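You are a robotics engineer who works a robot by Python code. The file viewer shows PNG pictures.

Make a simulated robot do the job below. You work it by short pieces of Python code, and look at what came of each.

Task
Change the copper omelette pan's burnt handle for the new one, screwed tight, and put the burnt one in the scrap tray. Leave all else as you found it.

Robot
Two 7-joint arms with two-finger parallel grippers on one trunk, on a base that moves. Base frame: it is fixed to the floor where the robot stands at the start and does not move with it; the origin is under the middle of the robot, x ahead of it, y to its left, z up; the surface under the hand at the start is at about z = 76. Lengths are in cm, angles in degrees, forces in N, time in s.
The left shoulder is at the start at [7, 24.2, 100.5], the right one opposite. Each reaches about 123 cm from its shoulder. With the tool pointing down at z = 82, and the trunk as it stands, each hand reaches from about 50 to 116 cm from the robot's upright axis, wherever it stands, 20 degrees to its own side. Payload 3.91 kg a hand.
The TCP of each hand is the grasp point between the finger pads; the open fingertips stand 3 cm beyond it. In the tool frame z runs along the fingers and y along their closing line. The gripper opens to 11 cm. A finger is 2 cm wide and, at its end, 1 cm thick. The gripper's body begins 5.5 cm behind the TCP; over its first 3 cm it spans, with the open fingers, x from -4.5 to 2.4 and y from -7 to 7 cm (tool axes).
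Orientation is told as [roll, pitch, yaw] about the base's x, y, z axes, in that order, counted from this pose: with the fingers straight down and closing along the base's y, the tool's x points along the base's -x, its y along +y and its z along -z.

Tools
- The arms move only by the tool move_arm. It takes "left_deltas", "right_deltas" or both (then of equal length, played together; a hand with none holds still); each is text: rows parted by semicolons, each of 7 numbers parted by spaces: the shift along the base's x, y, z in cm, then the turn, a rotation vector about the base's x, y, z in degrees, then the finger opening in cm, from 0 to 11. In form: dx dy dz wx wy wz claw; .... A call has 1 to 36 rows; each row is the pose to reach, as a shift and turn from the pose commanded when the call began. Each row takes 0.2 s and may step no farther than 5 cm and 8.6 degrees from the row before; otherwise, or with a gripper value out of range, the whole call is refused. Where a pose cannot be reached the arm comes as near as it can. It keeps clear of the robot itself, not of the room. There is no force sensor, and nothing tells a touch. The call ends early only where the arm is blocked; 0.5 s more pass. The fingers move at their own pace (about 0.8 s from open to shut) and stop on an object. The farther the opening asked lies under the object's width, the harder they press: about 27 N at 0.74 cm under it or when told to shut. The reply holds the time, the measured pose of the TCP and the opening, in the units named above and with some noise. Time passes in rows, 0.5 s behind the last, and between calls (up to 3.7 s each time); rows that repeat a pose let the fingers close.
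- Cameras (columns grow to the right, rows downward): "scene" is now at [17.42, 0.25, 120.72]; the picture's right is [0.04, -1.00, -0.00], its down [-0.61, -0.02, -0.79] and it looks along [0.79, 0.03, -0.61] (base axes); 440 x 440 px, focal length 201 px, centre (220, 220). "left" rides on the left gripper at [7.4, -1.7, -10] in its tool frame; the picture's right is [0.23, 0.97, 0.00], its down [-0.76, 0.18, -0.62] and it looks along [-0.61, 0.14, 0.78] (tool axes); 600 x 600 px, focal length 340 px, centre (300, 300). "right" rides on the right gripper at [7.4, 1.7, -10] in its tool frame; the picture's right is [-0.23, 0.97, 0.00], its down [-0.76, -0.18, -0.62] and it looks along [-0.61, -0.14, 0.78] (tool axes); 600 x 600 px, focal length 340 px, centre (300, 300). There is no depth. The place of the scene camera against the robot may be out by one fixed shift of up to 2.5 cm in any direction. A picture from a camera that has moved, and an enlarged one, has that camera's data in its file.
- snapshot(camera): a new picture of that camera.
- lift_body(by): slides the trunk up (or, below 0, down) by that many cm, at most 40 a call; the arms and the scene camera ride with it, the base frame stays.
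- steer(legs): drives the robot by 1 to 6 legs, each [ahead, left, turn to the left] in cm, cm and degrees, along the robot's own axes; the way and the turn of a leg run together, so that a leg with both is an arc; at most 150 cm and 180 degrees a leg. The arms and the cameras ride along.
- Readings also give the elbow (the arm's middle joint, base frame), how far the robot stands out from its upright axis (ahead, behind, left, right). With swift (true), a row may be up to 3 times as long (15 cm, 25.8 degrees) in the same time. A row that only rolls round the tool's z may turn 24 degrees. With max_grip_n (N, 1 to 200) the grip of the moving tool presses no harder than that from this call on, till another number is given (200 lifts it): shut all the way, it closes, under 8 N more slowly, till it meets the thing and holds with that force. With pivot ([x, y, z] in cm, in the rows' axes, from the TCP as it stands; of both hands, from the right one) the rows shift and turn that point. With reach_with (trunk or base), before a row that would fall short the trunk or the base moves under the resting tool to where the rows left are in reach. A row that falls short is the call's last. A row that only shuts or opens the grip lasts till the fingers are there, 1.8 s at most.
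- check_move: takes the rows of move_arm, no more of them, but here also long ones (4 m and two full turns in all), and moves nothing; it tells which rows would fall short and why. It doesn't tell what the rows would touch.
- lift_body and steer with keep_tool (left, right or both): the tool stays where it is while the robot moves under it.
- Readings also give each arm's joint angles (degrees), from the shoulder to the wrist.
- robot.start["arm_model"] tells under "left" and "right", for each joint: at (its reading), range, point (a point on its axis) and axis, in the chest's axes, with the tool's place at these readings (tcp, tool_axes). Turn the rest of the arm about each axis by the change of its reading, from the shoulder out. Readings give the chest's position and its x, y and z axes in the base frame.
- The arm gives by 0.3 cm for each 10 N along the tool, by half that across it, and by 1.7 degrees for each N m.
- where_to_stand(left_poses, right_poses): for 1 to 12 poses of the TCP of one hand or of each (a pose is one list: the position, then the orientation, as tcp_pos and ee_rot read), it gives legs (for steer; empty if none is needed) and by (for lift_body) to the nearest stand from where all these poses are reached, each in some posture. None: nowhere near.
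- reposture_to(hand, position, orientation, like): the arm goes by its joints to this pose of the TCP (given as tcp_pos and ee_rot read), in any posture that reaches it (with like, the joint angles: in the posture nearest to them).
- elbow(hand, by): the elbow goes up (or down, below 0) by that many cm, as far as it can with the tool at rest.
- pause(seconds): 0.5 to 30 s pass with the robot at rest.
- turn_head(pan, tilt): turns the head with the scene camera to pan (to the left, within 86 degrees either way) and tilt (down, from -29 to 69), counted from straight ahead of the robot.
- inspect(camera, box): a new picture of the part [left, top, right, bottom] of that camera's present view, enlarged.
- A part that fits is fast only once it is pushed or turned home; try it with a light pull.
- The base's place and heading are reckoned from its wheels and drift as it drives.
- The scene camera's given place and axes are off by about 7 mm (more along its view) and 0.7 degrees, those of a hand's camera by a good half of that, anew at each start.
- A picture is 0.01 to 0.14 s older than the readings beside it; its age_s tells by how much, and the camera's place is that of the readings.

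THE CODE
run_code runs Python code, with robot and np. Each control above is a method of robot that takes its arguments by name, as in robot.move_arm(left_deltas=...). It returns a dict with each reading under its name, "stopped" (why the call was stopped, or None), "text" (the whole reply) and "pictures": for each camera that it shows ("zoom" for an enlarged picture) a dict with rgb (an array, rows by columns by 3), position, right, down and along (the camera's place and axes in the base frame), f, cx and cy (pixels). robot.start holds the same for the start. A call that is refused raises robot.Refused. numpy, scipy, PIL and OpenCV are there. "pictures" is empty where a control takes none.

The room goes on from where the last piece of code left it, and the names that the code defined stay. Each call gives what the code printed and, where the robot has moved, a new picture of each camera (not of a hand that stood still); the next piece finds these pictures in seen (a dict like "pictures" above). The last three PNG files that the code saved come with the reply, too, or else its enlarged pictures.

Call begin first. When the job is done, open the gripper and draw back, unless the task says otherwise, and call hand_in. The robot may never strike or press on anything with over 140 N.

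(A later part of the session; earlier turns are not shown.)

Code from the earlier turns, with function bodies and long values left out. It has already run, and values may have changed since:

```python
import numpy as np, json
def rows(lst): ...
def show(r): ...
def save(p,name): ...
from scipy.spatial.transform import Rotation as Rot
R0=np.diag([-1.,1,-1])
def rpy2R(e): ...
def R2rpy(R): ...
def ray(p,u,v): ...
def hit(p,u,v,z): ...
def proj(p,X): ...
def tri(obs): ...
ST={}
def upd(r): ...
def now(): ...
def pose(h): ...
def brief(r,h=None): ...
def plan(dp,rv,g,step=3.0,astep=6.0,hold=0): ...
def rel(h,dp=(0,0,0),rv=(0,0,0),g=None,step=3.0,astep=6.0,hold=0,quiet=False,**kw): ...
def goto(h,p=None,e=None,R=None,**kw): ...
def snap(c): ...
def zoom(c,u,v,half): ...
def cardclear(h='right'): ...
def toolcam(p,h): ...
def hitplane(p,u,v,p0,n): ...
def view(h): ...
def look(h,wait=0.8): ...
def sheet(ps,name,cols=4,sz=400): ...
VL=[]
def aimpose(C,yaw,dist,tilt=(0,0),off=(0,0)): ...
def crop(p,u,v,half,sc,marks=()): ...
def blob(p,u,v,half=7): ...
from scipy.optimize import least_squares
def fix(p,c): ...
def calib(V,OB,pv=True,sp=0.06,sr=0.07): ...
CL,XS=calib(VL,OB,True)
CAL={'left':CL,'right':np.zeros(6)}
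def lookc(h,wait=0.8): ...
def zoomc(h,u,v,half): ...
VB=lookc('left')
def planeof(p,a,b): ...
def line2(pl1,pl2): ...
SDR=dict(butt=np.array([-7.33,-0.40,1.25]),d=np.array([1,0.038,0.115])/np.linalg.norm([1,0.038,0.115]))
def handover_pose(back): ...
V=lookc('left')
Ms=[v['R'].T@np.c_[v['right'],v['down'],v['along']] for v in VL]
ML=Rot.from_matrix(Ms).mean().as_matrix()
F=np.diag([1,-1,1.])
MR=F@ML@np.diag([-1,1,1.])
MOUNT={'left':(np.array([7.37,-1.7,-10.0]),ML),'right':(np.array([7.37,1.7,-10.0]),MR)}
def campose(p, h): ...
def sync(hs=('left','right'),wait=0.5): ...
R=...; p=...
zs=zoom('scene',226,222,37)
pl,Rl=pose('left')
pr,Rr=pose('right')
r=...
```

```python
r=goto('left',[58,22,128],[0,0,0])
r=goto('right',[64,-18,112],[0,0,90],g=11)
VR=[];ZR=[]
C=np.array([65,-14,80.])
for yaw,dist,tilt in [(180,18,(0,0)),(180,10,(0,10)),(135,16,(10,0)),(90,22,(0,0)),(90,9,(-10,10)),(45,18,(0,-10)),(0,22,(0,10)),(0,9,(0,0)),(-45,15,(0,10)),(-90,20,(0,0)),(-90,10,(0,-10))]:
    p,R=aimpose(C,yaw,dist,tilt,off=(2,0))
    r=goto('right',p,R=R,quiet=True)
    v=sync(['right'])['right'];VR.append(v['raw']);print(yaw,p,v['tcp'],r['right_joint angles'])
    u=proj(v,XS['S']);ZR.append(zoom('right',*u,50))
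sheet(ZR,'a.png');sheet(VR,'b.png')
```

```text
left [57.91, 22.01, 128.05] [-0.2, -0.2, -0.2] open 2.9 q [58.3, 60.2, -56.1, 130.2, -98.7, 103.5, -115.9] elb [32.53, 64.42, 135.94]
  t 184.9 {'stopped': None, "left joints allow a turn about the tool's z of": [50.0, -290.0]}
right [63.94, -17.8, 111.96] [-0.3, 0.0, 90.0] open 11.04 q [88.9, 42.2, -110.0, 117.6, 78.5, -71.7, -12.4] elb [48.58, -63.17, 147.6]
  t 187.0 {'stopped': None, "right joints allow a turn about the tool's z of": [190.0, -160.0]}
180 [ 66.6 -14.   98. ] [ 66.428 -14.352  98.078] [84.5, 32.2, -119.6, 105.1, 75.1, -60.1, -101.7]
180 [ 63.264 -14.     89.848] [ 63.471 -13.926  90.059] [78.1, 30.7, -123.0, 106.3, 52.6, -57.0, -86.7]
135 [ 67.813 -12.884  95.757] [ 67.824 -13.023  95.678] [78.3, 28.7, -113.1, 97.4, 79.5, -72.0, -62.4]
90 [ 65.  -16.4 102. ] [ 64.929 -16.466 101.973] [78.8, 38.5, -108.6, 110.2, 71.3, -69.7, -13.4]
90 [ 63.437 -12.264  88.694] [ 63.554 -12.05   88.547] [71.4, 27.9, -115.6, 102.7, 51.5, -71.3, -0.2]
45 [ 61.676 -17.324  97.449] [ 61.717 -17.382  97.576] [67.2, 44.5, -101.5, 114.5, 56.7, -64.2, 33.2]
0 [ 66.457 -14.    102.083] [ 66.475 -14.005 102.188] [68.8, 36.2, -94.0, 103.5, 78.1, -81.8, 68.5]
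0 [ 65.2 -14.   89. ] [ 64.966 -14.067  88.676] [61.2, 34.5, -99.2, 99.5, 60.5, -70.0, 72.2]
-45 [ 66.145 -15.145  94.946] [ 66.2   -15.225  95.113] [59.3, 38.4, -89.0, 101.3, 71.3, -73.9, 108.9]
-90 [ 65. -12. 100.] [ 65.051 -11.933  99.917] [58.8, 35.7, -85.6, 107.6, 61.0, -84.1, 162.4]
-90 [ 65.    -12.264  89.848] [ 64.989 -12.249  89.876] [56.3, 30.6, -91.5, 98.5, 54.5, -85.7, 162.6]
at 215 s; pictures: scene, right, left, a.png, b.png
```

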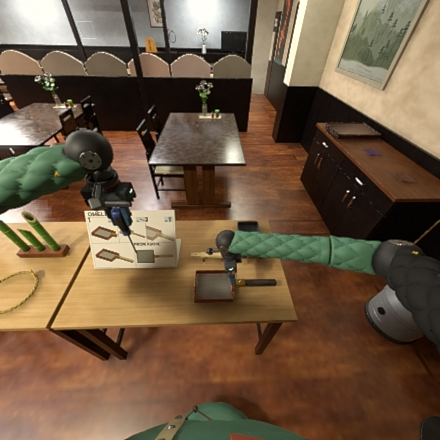

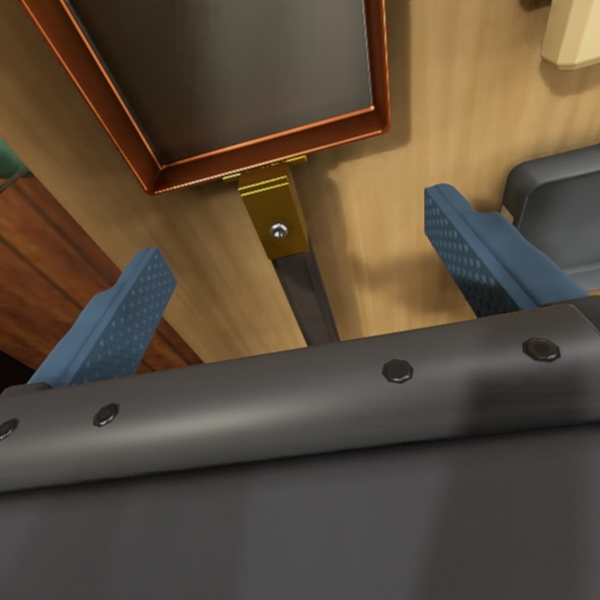

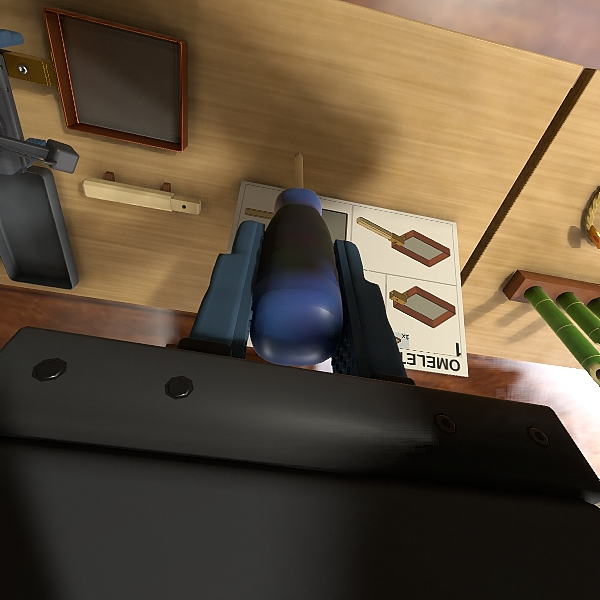

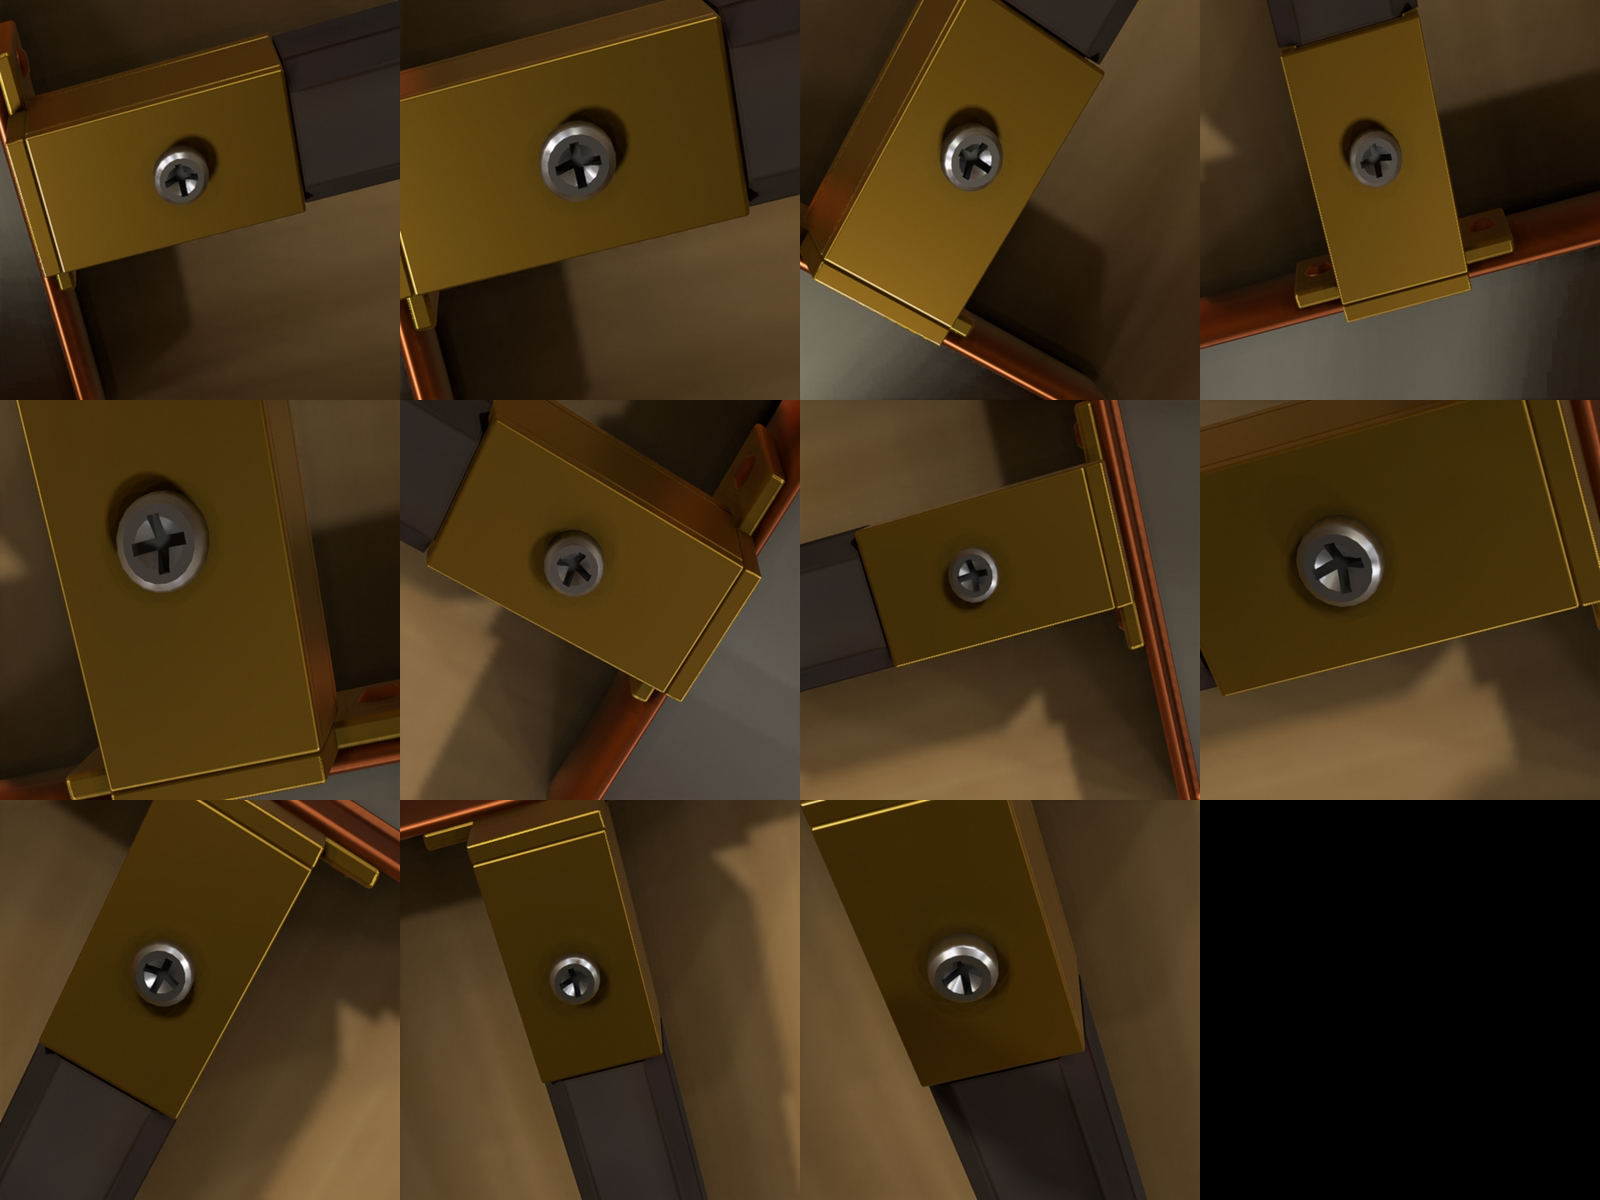

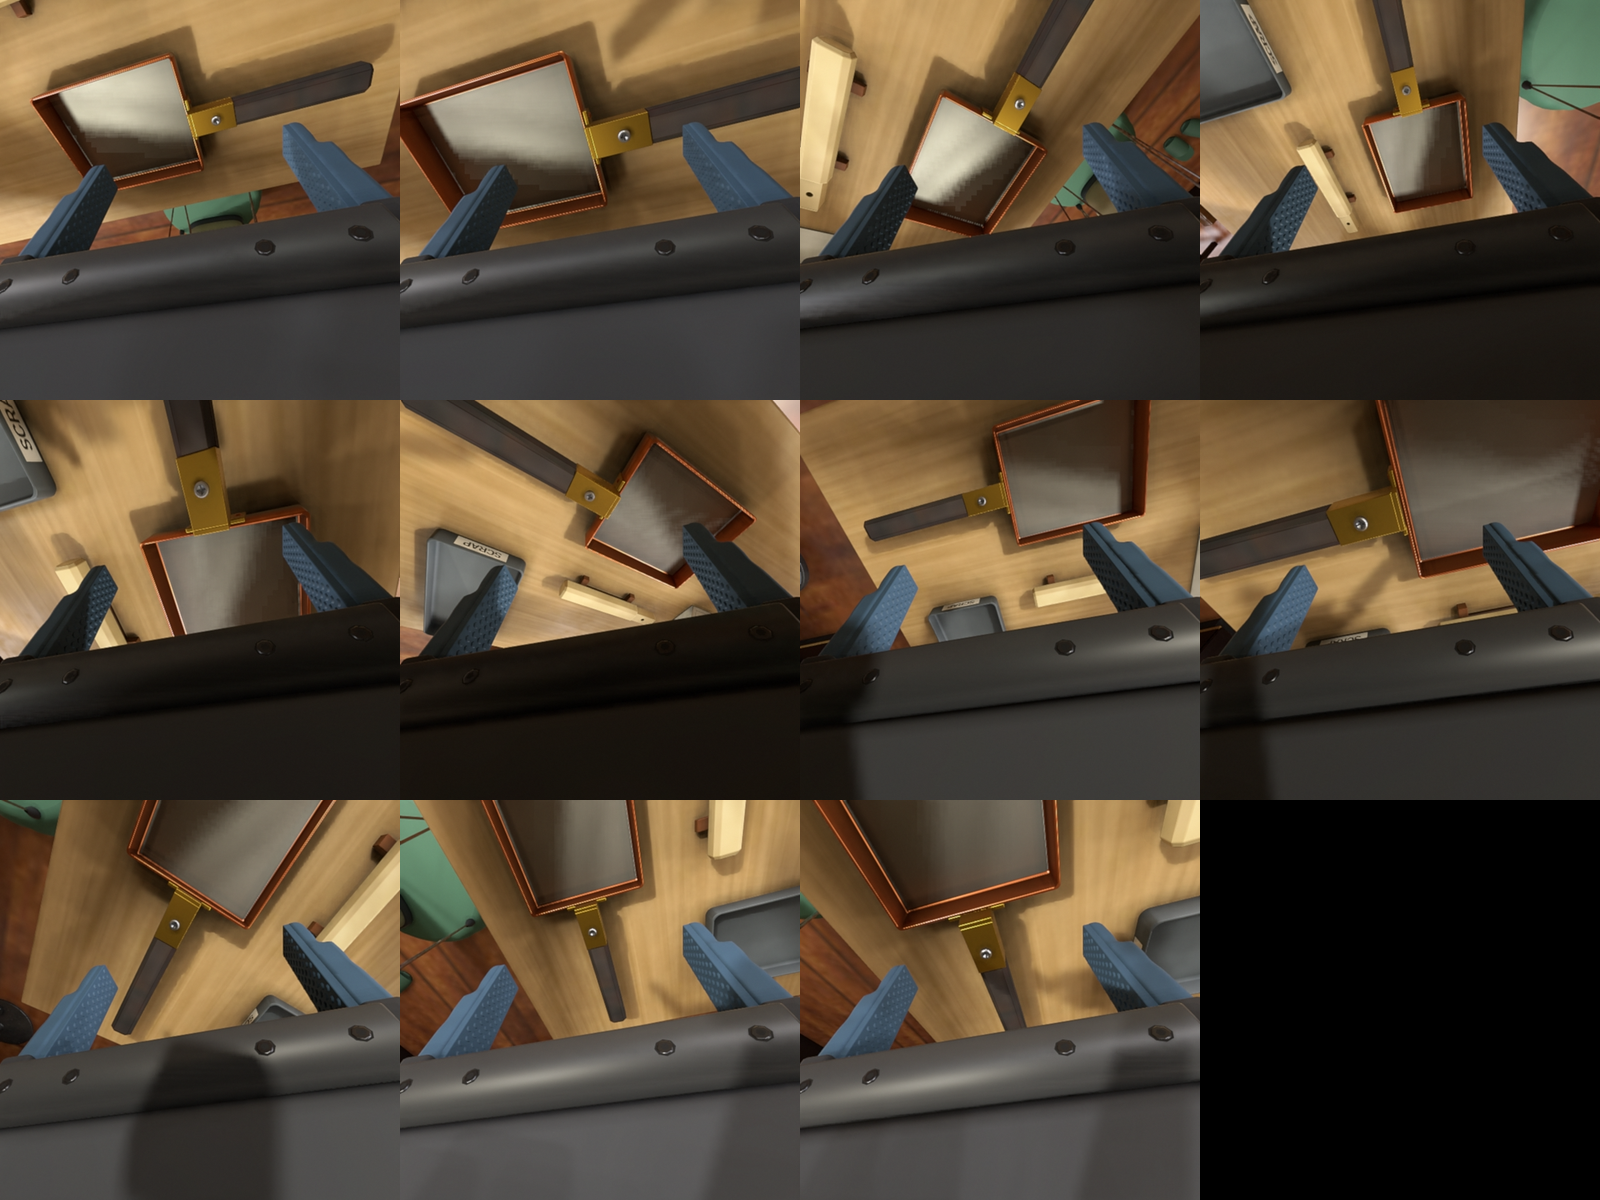

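```python
mk={0:dict(S=(181,179),B=(281,68),A=(305,210),D=(26,139),C=(60,273)),
1:dict(S=(178,163),B=(319,15),A=(348,213),C=(16,293)),
2:dict(S=(171,160),A=(303,70),D=(24,260),C=(151,332)),
3:dict(S=(176,160),B=(82,56),A=(219,16),D=(143,304),C=(267,272)),
4:dict(S=(161,143),D=(112,390),C=(319,349)),
5:dict(S=(174,168),B=(28,163),A=(94,21),C=(342,167),D=(264,291)),
6:dict(S=(173,175),A=(56,131),B=(97,266),C=(283,67),D=(314,207)),
7:dict(S=(140,165),B=(24,294),D=(378,205)),
8:dict(S=(163,175),A=(40,243),B=(177,318),D=(311,69)),
9:dict(S=(175,183),A=(143,282),B=(262,254),C=(74,67),D=(204,31)),
10:dict(S=(163,173),A=(123,286),B=(285,250),C=(12,29))}
OBR=[]
for i,d in mk.items():
    z=ZR[i];v=VR[i]
    for n,(x,y) in d.items():
        OBR.append((n,i,(x*1.5-z['cx'])/z['f']*v['f']+v['cx'],(y*1.5-z['cy'])/z['f']*v['f']+v['cy']))
for i,(x,y) in {2:(9,194),3:(149,225),5:(241,218)}.items():
    b=blob(VR[i],x*1.5,y*1.5,5);OBR.append(('H',i,*b));print(b)
calib(VR,OBR,False)
CR,XR=calib(VR,OBR,True,0.04,0.05)
for a,b in('AB','CD','CA','DB'):
    d=XR[b]-XR[a];print(a,b,d,np.linalg.norm(d),np.degrees(np.arcsin(d[2]/np.linalg.norm(d))),np.degrees(np.arctan2(d[1],d[0])))
```

```text
(np.float64(14.131606256022533), np.float64(291.7897487213698))
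(np.float64(222.51256913021618), np.float64(335.8232780291604))
(np.float64(363.80385015608744), np.float64(329.80176899063474))
c [ 0.559  0.283  0.678 -0.008 -0.186  0.261] sd [0.029 0.037 0.119 0.058 0.148 0.258]
rms px 0.8319266137038759
{'A': array([ 62.299, -18.493,  80.969]), 'B': array([ 65.069, -18.439,  81.006]), 'C': array([ 62.176, -13.464,  81.005]), 'D': array([ 64.951, -13.424,  81.043]), 'H': array([80.243,  5.568, 79.133]), 'S': array([ 63.634, -16.203,  81.339])}
c [ 0.517  0.342  0.37  -0.111  0.003  0.073] sd [0.06  0.087 0.175 0.137 0.204 0.281]
rms px 0.21935456532585437
{'A': array([ 62.282, -18.559,  81.002]), 'B': array([ 65.092, -18.485,  80.983]), 'C': array([ 62.145, -13.479,  81.038]), 'D': array([ 64.955, -13.413,  81.013]), 'H': array([80.177,  5.654, 79.348]), 'S': array([ 63.626, -16.233,  81.347])}
per view rms [0.043 0.034 0.018 0.025 0.026 0.012]
A B [ 2.811  0.074 -0.019] 2.8115935561339103 -0.3916781644431068 1.509659700777563
C D [ 2.81   0.066 -0.025] 2.810958413268059 -0.5100418340062428 1.3428691188701598
C A [ 0.137 -5.081 -0.036] 5.082623392498933 -0.4063070449476032 -88.45499732578435
D B [ 0.138 -5.072 -0.03 ] 5.074403689070457 -0.3414474924888025 -88.44711846115729
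at 215 s; pictures: none, as the robot has not moved
```

```python
CAL['right']=np.array([0.53,0.32,0.42,-0.08,-0.05,0.1])
SCREW=np.array([63.63,-16.2,81.42])
r=rel('right',[0,-14,14],quiet=True)
r=goto('right',[63.8,-32,104],[0,0,-90],quiet=True)
r=rel('right',rv=[55,0,0]);print(R2rpy(pose('right')[1]))
r=upd(robot.lift_body(by=-20,keep_tool='both'));brief(r)
r=goto('left',[63.6,-8,122],[0,0,0]);
r=goto('left',[63.6,-14,113],[0,0,0]);
r=upd(robot.turn_head(pan=-12,tilt=48))
```

```text
right [63.83, -31.85, 103.97] [-0.3, 55.0, -90.3] open 11.04 q [41.1, 63.6, -67.5, 105.9, 120.4, -47.1, 101.4] elb [25.13, -76.39, 130.38]
  t 221.1 {'stopped': None, "right joints allow a turn about the tool's z of": [100.0, -280.0]}
[ -0.3  55.  -90.3]
left [58.04, 21.93, 127.93] [-0.2, -0.2, -0.2] open 2.9 q [77.0, 57.1, -52.1, 126.5, -79.7, 115.3, -110.9] elb [37.85, 62.81, 125.21]
right [63.67, -31.9, 103.64] [-0.3, 55.0, -90.3] open 11.04 q [52.9, 70.0, -63.5, 116.4, 122.4, -53.4, 116.6] elb [24.3, -79.28, 118.62]
  t 224.7 {'stopped': None}
left [63.56, -7.98, 122.1] [0.2, 0.0, -0.2] open 2.9 q [92.7, 28.1, -79.3, 113.6, -83.5, 99.9, -93.9] elb [55.21, 41.35, 132.3]
  t 228.0 {'stopped': None, "left joints allow a turn about the tool's z of": [70.0, -270.0]}
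left [63.77, -13.75, 112.9] [-0.3, 0.1, 0.3] open 2.9 q [88.6, 22.7, -84.6, 111.2, -89.8, 94.5, -91.3] elb [57.58, 36.54, 128.08]
  t 230.0 {'stopped': None, "left joints allow a turn about the tool's z of": [80.0, -260.0]}
at 231 s; pictures: scene, right, left
```

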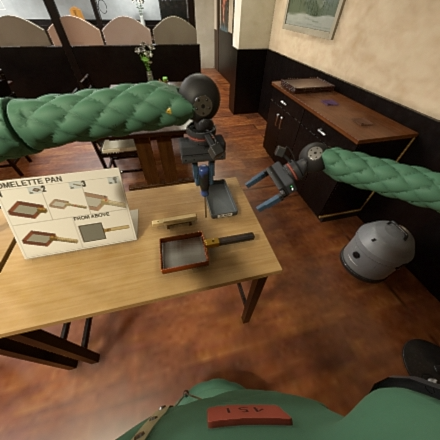

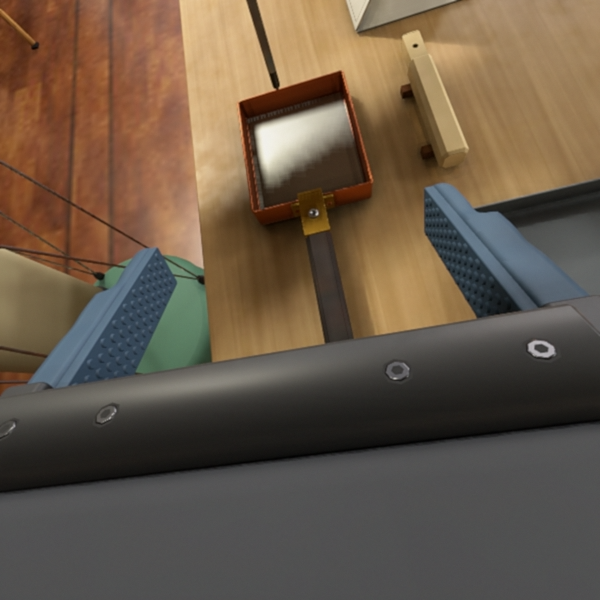

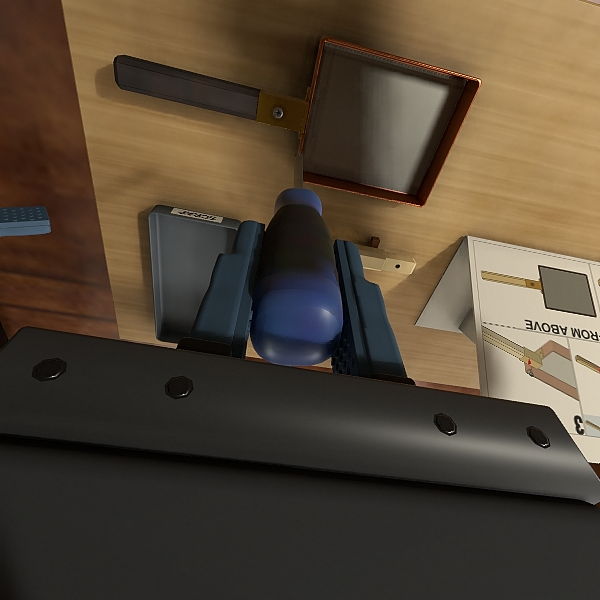

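```python
r=goto('left',[63.6,-14,121.5],[0,0,0],quiet=True)
r=goto('right',[63.8,-27,104],[0,55,-90],quiet=True)
r=rel('right',[0,5,-3],[45,0,0])
TIP=np.array([0,0,17.45])
TV=[]
def spin(h,ang,dz=0,step=20,**kw):
    R=pose(h)[1]
    return rel(h,[0,0,dz],-R[:,2]*ang,astep=step,quiet=True,**kw)
for a in(0,45,45,90,75):
    if a: r=spin('left',a)
    s=sync();pl,Rl=pose('left');u=proj(s['right'],pl+Rl@TIP)
    z=zoomc('right',u[0],u[1]-15,50);zl=zoomc('left',299,165,50)
    TV.append((z,zl,pl,Rl));print(pl,R2rpy(Rl),proj(z,pl+Rl@TIP),proj(zl,pl+Rl@TIP))
def bright(p,g=0.6): return np.clip((p['rgb']/255.)**g*255,0,255).astype(np.uint8)
sheet([bright(t[0]) for t in TV]+[bright(TV[0][1])],'a.png',3,600)
```

```text
right [63.86, -22.05, 101.22] [-180.1, 80.1, 89.8] open 11.04 q [20.8, 49.4, -35.2, 110.8, 149.8, -50.9, 89.4] elb [22.0, -69.35, 95.62]
  t 235.7 {'stopped': None, "right joints allow a turn about the tool's z of": [90.0, -290.0]}
[ 63.598 -14.163 121.604] [ 0.256  0.106 -0.215] [298.591 390.311] [290.799 237.256]
[ 63.509 -14.286 121.62 ] [ 0.037 -0.458 44.577] [299.991 389.484] [290.896 237.297]
[ 63.376 -14.131 121.699] [-0.118 -0.096 89.573] [297.4  391.46] [290.925 237.263]
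[ 63.344 -14.138 121.604] [ -0.426   0.182 179.708] [298.345 388.483] [290.824 237.342]
[ 63.493 -14.245 121.53 ] [   0.059    0.325 -105.278] [302.108 389.971] [290.853 237.283]
at 243 s; pictures: scene, right, left, a.png
```

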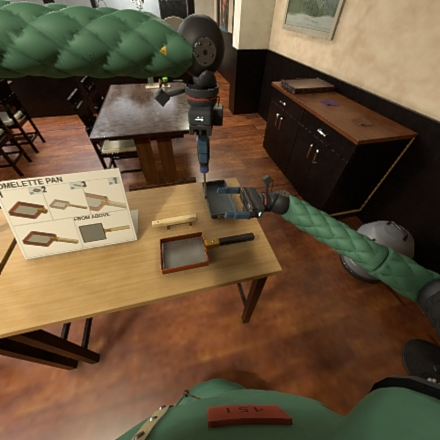

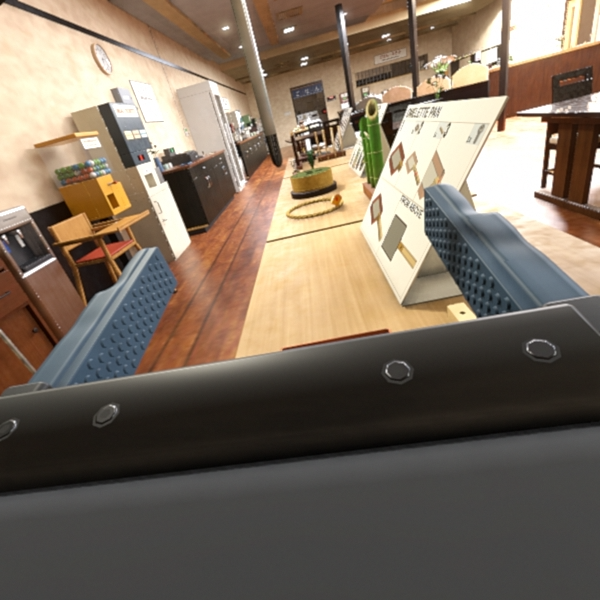

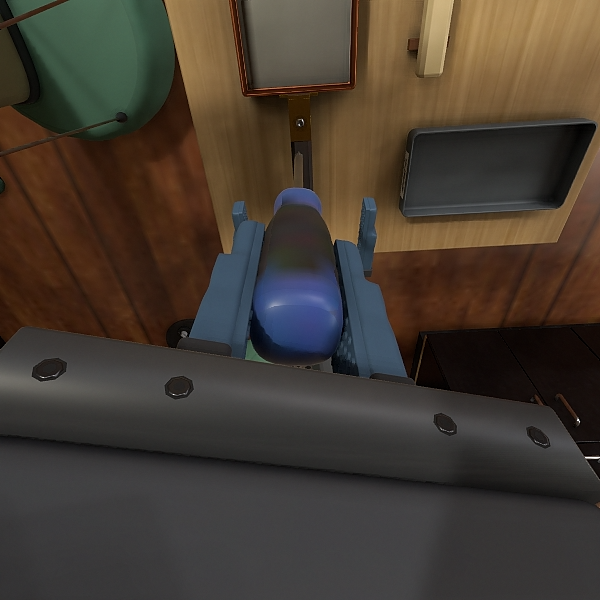

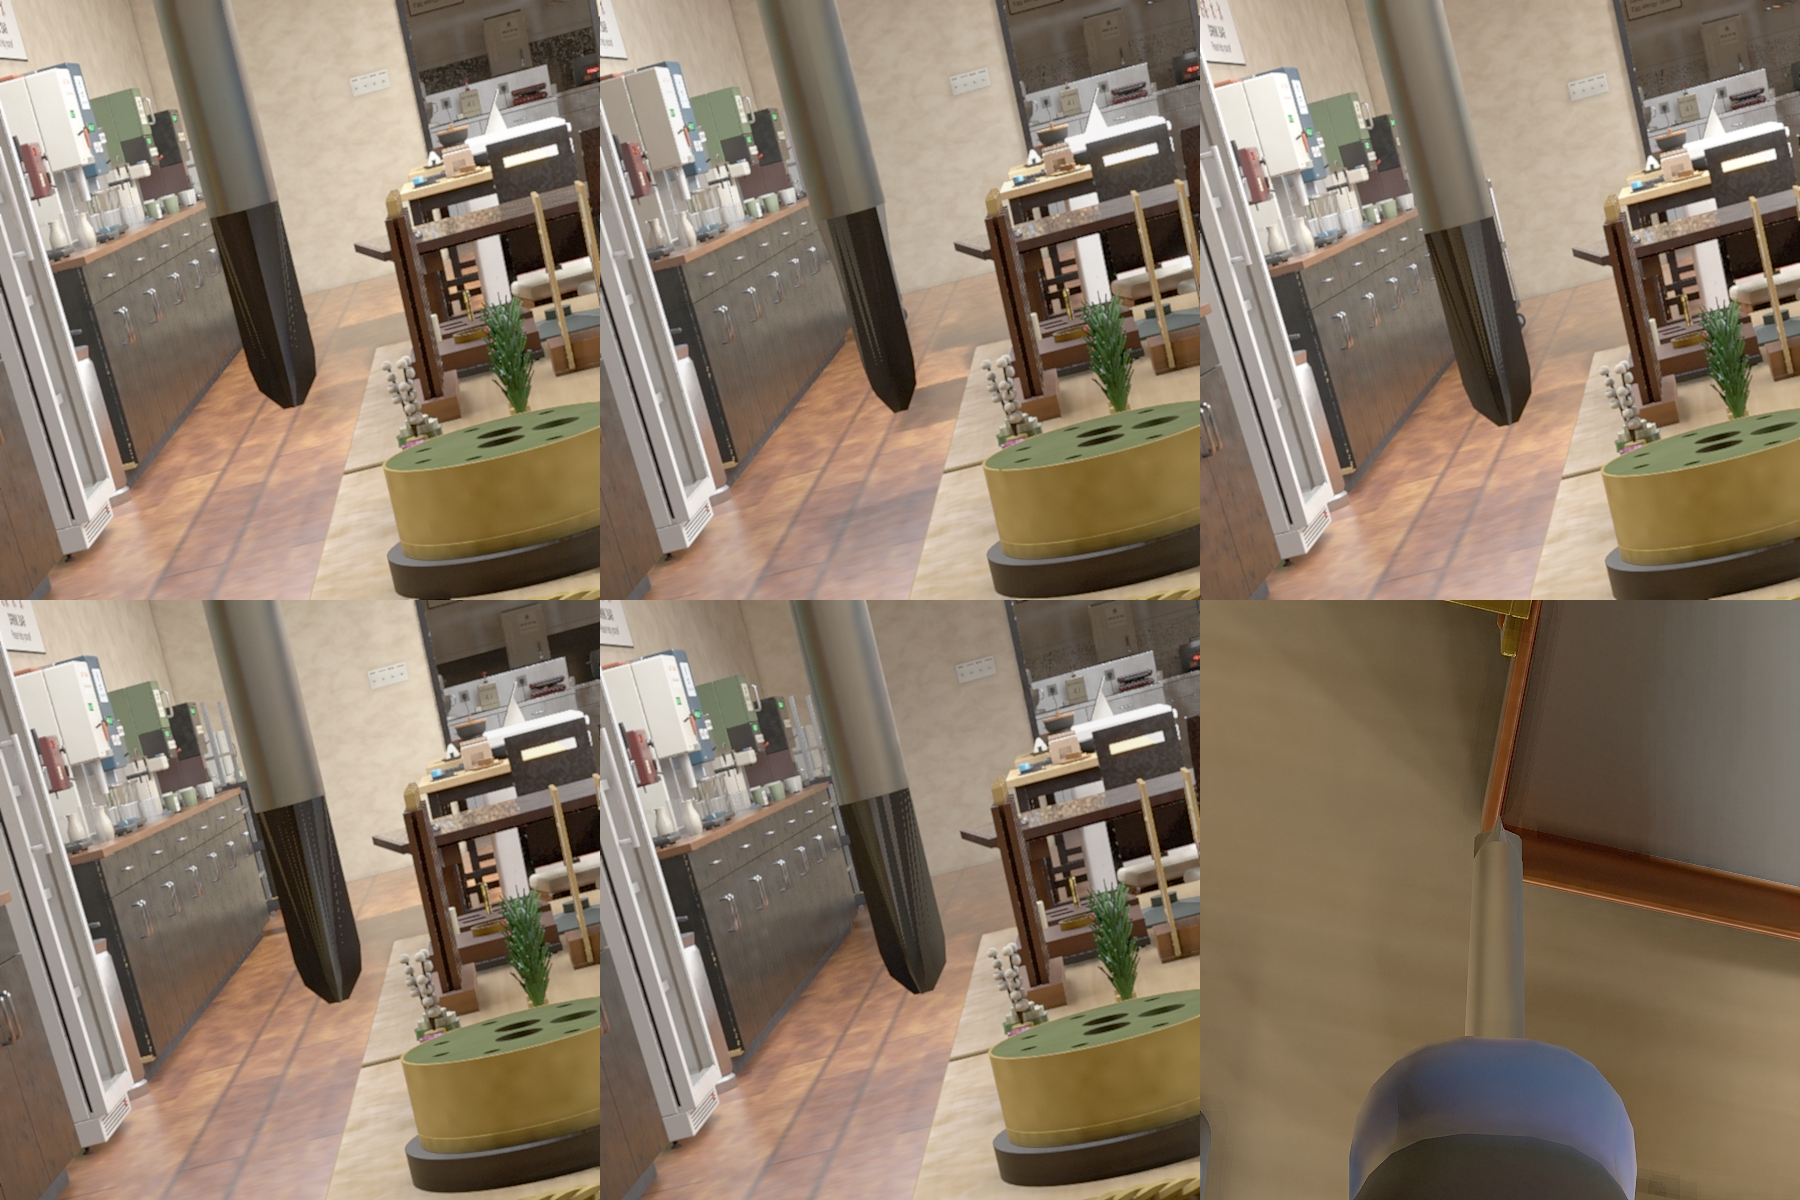

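```python
px=[(293,406),(301,410),(308,424),(339,401),(323,392)]
def f(x):
    return np.r_[np.ravel([proj(t[0],t[2]+t[3]@x[:3]+np.array([x[3],0,0]))-p for t,p in zip(TV,px)])]
s=least_squares(f,[0,0,17.45,0]);print(s.x,s.fun)
TIP=s.x[:3];print(proj(TV[0][1],TV[0][2]+TV[0][3]@TIP))
W=[fix(v,CAL['right']) for v in VR];WL=[fix(v,CAL['left']) for v in VL]
# old handle outline on its top face
for v,pts in[(W[6],[(865-800,521-400),(871-800,541-400)]),(W[9],[(610-400,1022-800),(626-400,1019-800)]),(W[0],[(366,62),(372,86)])]:
    print([hit(v,u*1.5,w*1.5,80.7) for u,w in pts])
```

```text
[ 0.2    0.019 17.606  0.104] [ -0.051   5.061  -3.284   1.749   1.126 -12.996  -2.768  -2.066   5.031
   8.51 ]
[295.742 218.385]
[array([ 62.537, -32.974,  80.7  ]), array([ 65.288, -33.535,  80.7  ])]
[array([ 62.518, -33.098,  80.7  ]), array([ 65.411, -33.027,  80.7  ])]
[array([ 65.754, -32.459,  80.7  ]), array([ 63.146, -33.602,  80.7  ])]
at 243 s; pictures: none, as the robot has not moved
```

```python
p_,R_=np.array([62,-12,117.9]),rpy2R([0.1,-45,90])
for uv in[(163,94),(193,142),(210,133),(181,80),(223,155)]:
    print([R_.T@(hitplane(VB,*uv,p_+R_[:,1]*yy,R_[:,1])-p_) for yy in(-1.7,1.7)])
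YAW=1.5
def Rz(a): return Rot.from_euler('z',a,degrees=True).as_matrix()
def Rx(a): return Rot.from_euler('x',a,degrees=True).as_matrix()
def Ry(a): return Rot.from_euler('y',a,degrees=True).as_matrix()
RH=Rz(YAW)@Rx(60)@Rz(-90)@R0
def onaxis(y,z=79.8): return np.array([63.69+0.0262*(-18.5-y),y,z])
G=onaxis(-26.5)-RH[:,2]*2.0
print(G,R2rpy(RH))
r=rel('right',[0,-8,0],quiet=True)
r=goto('right',G+[0,-2,9],R=RH,g=6)
s=sync(['right'])
r=goto('right',G+[0,-0.5,3.5],R=RH,step=1.5)
```

```text
[array([ -3.804,  -1.7  , -11.318]), array([-4.255,  1.7  , -9.167])]
[array([-4.033, -1.7  , -6.439]), array([-4.458,  1.7  , -4.815])]
[array([-2.285, -1.7  , -6.342]), array([-2.9  ,  1.7  , -4.728])]
[array([ -1.741,  -1.7  , -11.585]), array([-2.414,  1.7  , -9.405])]
[array([-2.441, -1.7  , -4.091]), array([-3.039,  1.7  , -2.72 ])]
[ 63.945 -28.231  80.8  ] [  0.   60.  -88.5]
right [63.79, -30.28, 89.74] [0.4, 60.2, -88.5] open 5.97 q [23.7, 57.3, -38.9, 109.4, 112.9, -59.5, 109.3] elb [21.56, -73.71, 101.9]
  t 246.1 {'stopped': None, "right joints allow a turn about the tool's z of": [70.0, -280.0]}
right [63.98, -28.53, 84.0] [0.1, 59.8, -88.7] open 5.97 q [22.4, 53.9, -41.0, 105.9, 110.1, -58.5, 106.6] elb [21.82, -71.99, 98.53]
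  t 248.4 {'stopped': None, "right joints allow a turn about the tool's z of": [70.0, -280.0]}
at 248 s; pictures: scene, right
```

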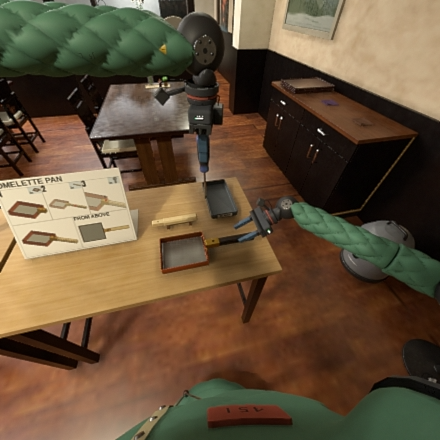

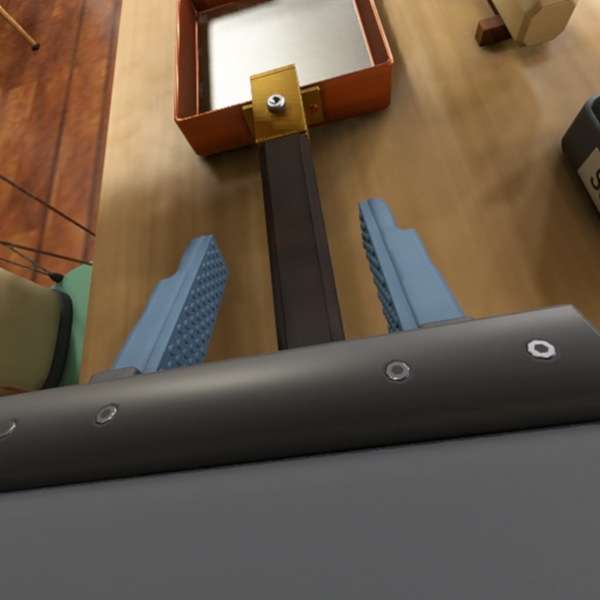

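```python
sync(['right'])
r=goto('right',G,R=RH,step=1.0)
s=sync(['right']);print(s['right']['tcp']-G)
r=goto('right',G,R=RH,quiet=True)
s=sync(['right']);print(s['right']['tcp']-G)
r=rel('right',g=0,hold=3,max_grip_n=20)
s=sync(['right']);u=proj(s['right'],SCREW);print(u)
z=zoomc('right',u[0],u[1],50);print(proj(z,SCREW))
```

```text
right [64.19, -28.1, 80.79] [0.0, 60.0, -88.7] open 5.97 q [21.3, 52.1, -41.7, 103.2, 109.6, -58.2, 104.0] elb [21.64, -71.17, 97.16]
  t 250.1 {'stopped': None, "right joints allow a turn about the tool's z of": [70.0, -280.0]}
[ 0.129  0.029 -0.074]
[-0.101 -0.109 -0.033]
right [63.93, -28.17, 80.79] [0.0, 60.2, -88.6] open 2.93 q [21.1, 52.1, -41.5, 103.2, 109.8, -58.2, 103.7] elb [21.49, -70.93, 97.29]
  t 253.7 {'stopped': None, "right joints allow a turn about the tool's z of": [70.0, -280.0]}
[258.954  45.312]
[299.697 271.721]
at 254 s; pictures: scene, right, 292_zoom.png
```

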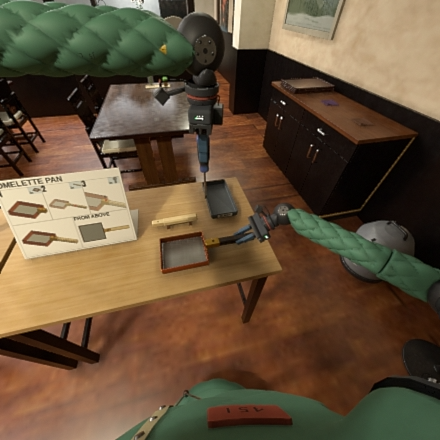

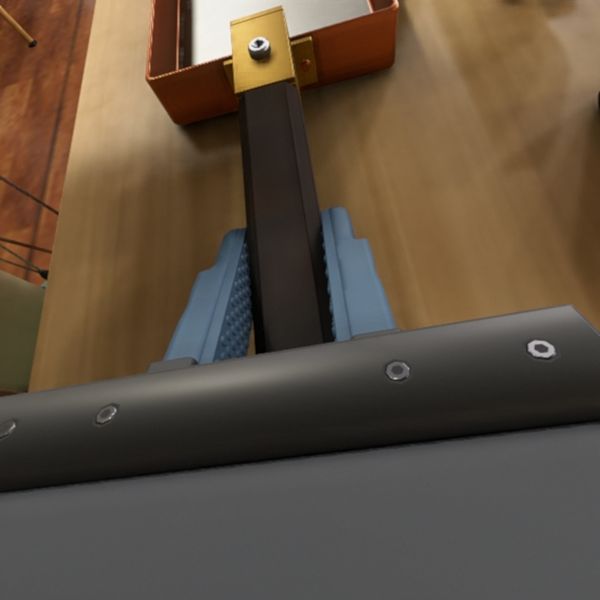

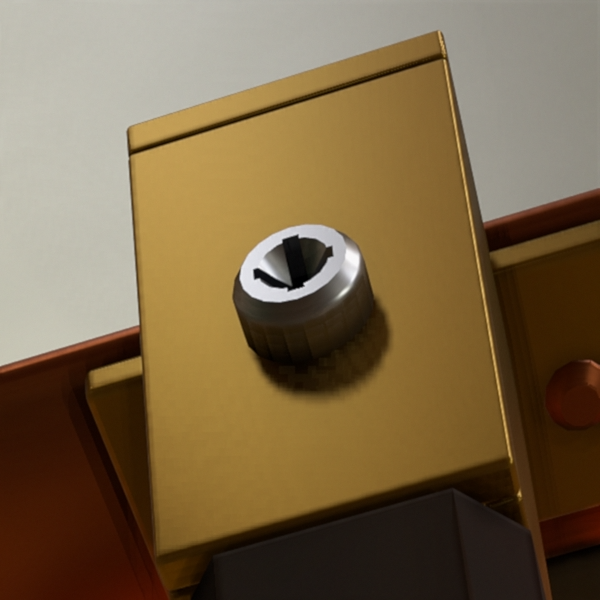

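```python
ZS0=z
r=rel('right',g=0,hold=1,max_grip_n=200,quiet=True)
print(hit(ZS0,293,263,81.5),hit(ZS0,293,263,81.6))
def yawof(h='left'):
    R=pose(h)[1];return np.degrees(np.arctan2(-R[1,0],-R[0,0]))
def tipnow():
    p,R=pose('left');return p+R@TIP
def tipgo(T,yaw,**kw):
    R=Rz(yaw)@R0
    return goto('left',np.array(T)-R@TIP,R=R,quiet=True,**kw)
def both(name='a.png',T=None,extra=()):
    s=sync();T=SCREW if T is None else T
    u=proj(s['right'],T+[0,0,0.2]);zr=zoomc('right',u[0],u[1],50);zl=zoomc('left',299,155,50)
    sheet([bright(zr,0.8),bright(zl,0.7)]+list(extra),name,2+len(extra),600)
    print('tip',tipnow(),'yaw',round(yawof(),1),'rpy',np.array(ST['left_ee_rot']),'q7',ST['left_joint angles'][6],'open',ST['left_opening'],'| R',np.array(ST['right_tcp_pos']),np.array(ST['right_ee_rot']))
    return zr,zl
r=spin('left',-250)
sync();r=tipgo(SCREW+[0,0,6],1.5)
sync();r=tipgo(SCREW+[0,0,1.0],1.5,step=1)
sync();print(tipnow());r=tipgo(SCREW+[0,0,0.7],1.5,step=1)
zr,zl=both()
print('pred tip R',proj(zr,tipnow()),'L',proj(zl,tipnow()),'pred screw L',proj(zl,SCREW))
```

```text
[ 63.602 -16.21   81.5  ] [ 63.627 -16.382  81.6  ]
[ 63.463 -16.362  82.46 ]
tip [ 63.791 -16.111  82.104] yaw 1.5 rpy [ 0.068 -0.143  1.487] q7 -90.6 open 2.9 | R [ 63.872 -28.359  80.72 ] [ -0.33   60.207 -88.849]
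pred tip R [297.173 157.841] L [295.795 278.492] pred screw L [292.639 249.32 ]
at 264 s; pictures: scene, left, a.png
```

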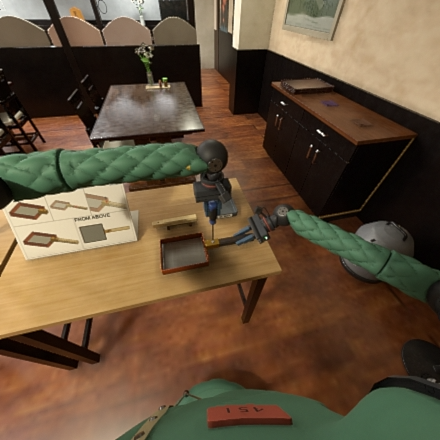

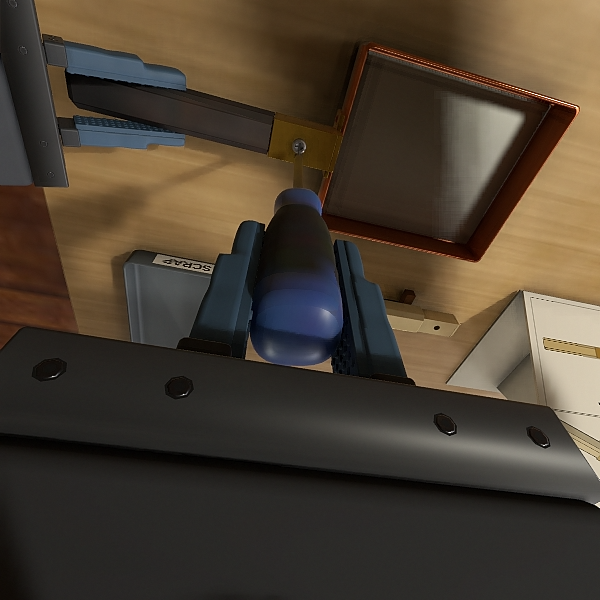

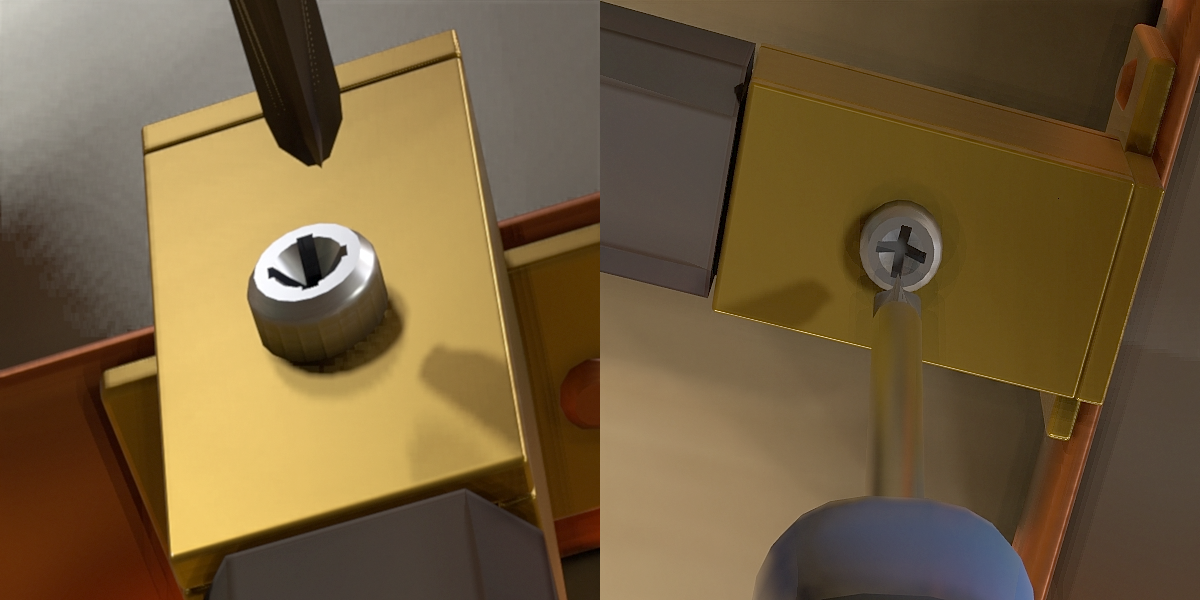

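```python
Tt,_=tri([(zr,318,164),(zl,298,283)]);Ss,_2=tri([(zr,307,262),(zl,301,251)]);print(Tt,_,Ss,_2,Ss-Tt)
d=Ss-Tt
r=rel('left',[d[0],d[1],d[2]+0.2],step=0.25,quiet=True)
zr,zl=both()
```

```text
[ 63.897 -16.055  81.985] [array([-2.9,  2.2]), array([0. , 2.3])] [ 63.632 -16.086  81.376] [array([ 0.1, -0.5]), array([-0. , -0.1])] [-0.265 -0.031 -0.609]
tip [ 63.423 -15.995  81.685] yaw 1.5 rpy [ 0.088 -0.146  1.461] q7 -90.2 open 2.9 | R [ 63.872 -28.358  80.721] [ -0.33   60.211 -88.85 ]
at 266 s; pictures: scene, left, a.png
```

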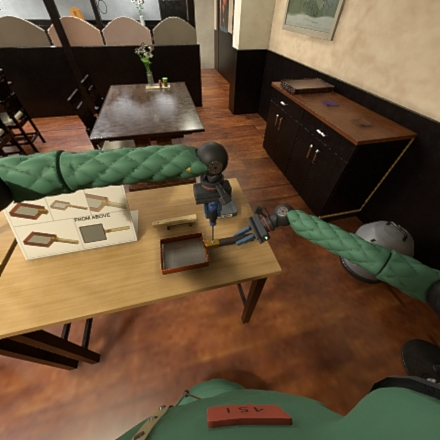

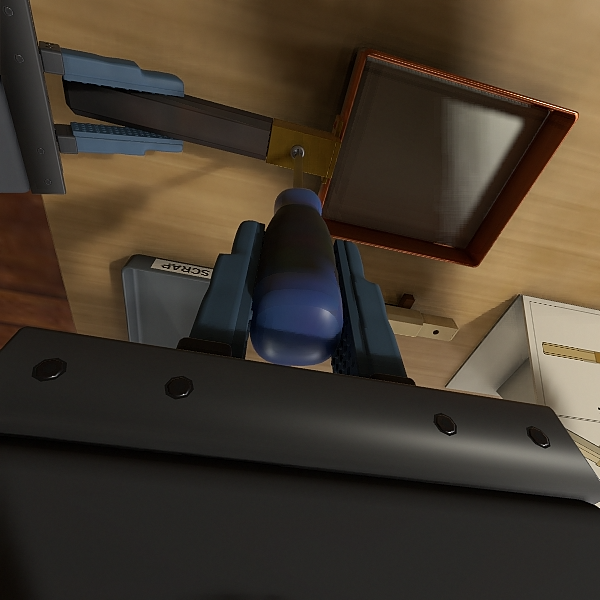

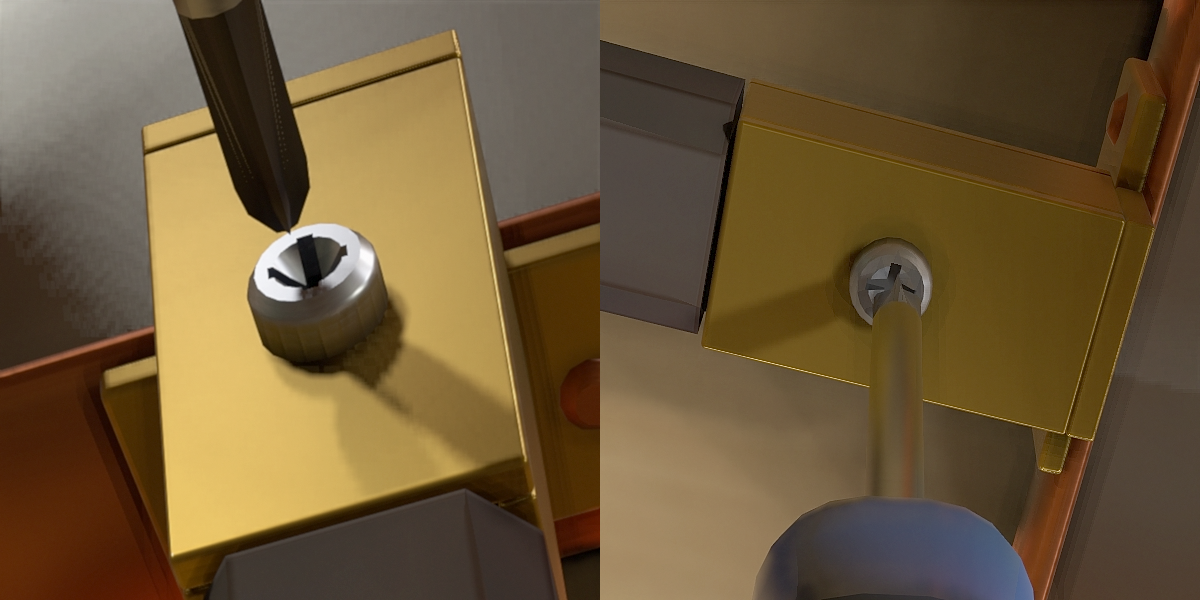

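```python
r=rel('left',[0.06,-0.06,-0.55],step=0.15,quiet=True)
zr,zl=both()
```

```text
tip [ 63.594 -16.239  81.303] yaw 1.5 rpy [ 0.178 -0.109  1.486] q7 -90.4 open 2.9 | R [ 63.873 -28.357  80.721] [ -0.334  60.212 -88.869]
at 267 s; pictures: scene, left, a.png
```

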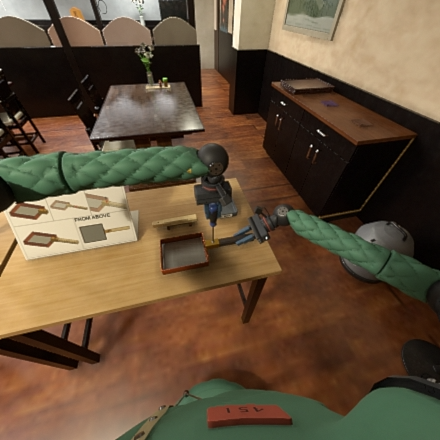

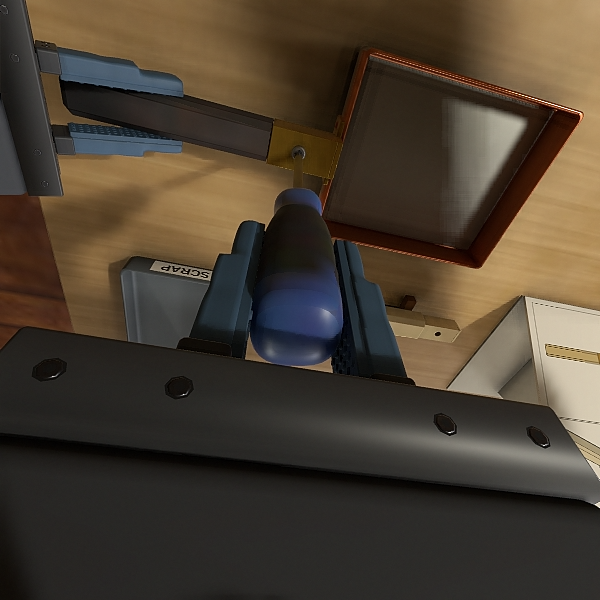

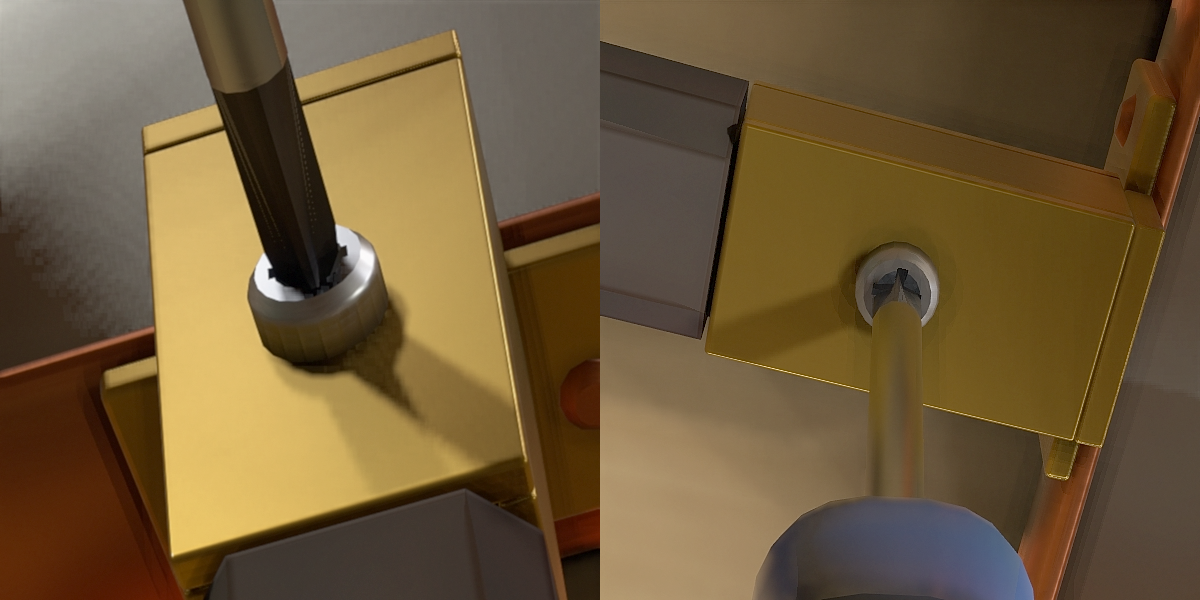

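```python
r=rel('left',[0,0,-0.25],step=0.15,quiet=True)
zr1,zl1=both()
r=rel('left',[0,0,-0.25],step=0.15,quiet=True)
zr,zl=both(extra=[bright(zr1,0.8)])
```

```text
tip [ 63.634 -16.1    81.133] yaw 1.3 rpy [ 0.169 -0.265  1.339] q7 -90.3 open 2.9 | R [ 63.865 -28.356  80.721] [ -0.327  60.215 -88.873]
tip [ 63.631 -16.111  81.122] yaw 1.3 rpy [ 0.175 -0.339  1.301] q7 -90.4 open 2.9 | R [ 63.859 -28.355  80.721] [ -0.303  60.218 -88.87 ]
at 269 s; pictures: scene, a.png
```

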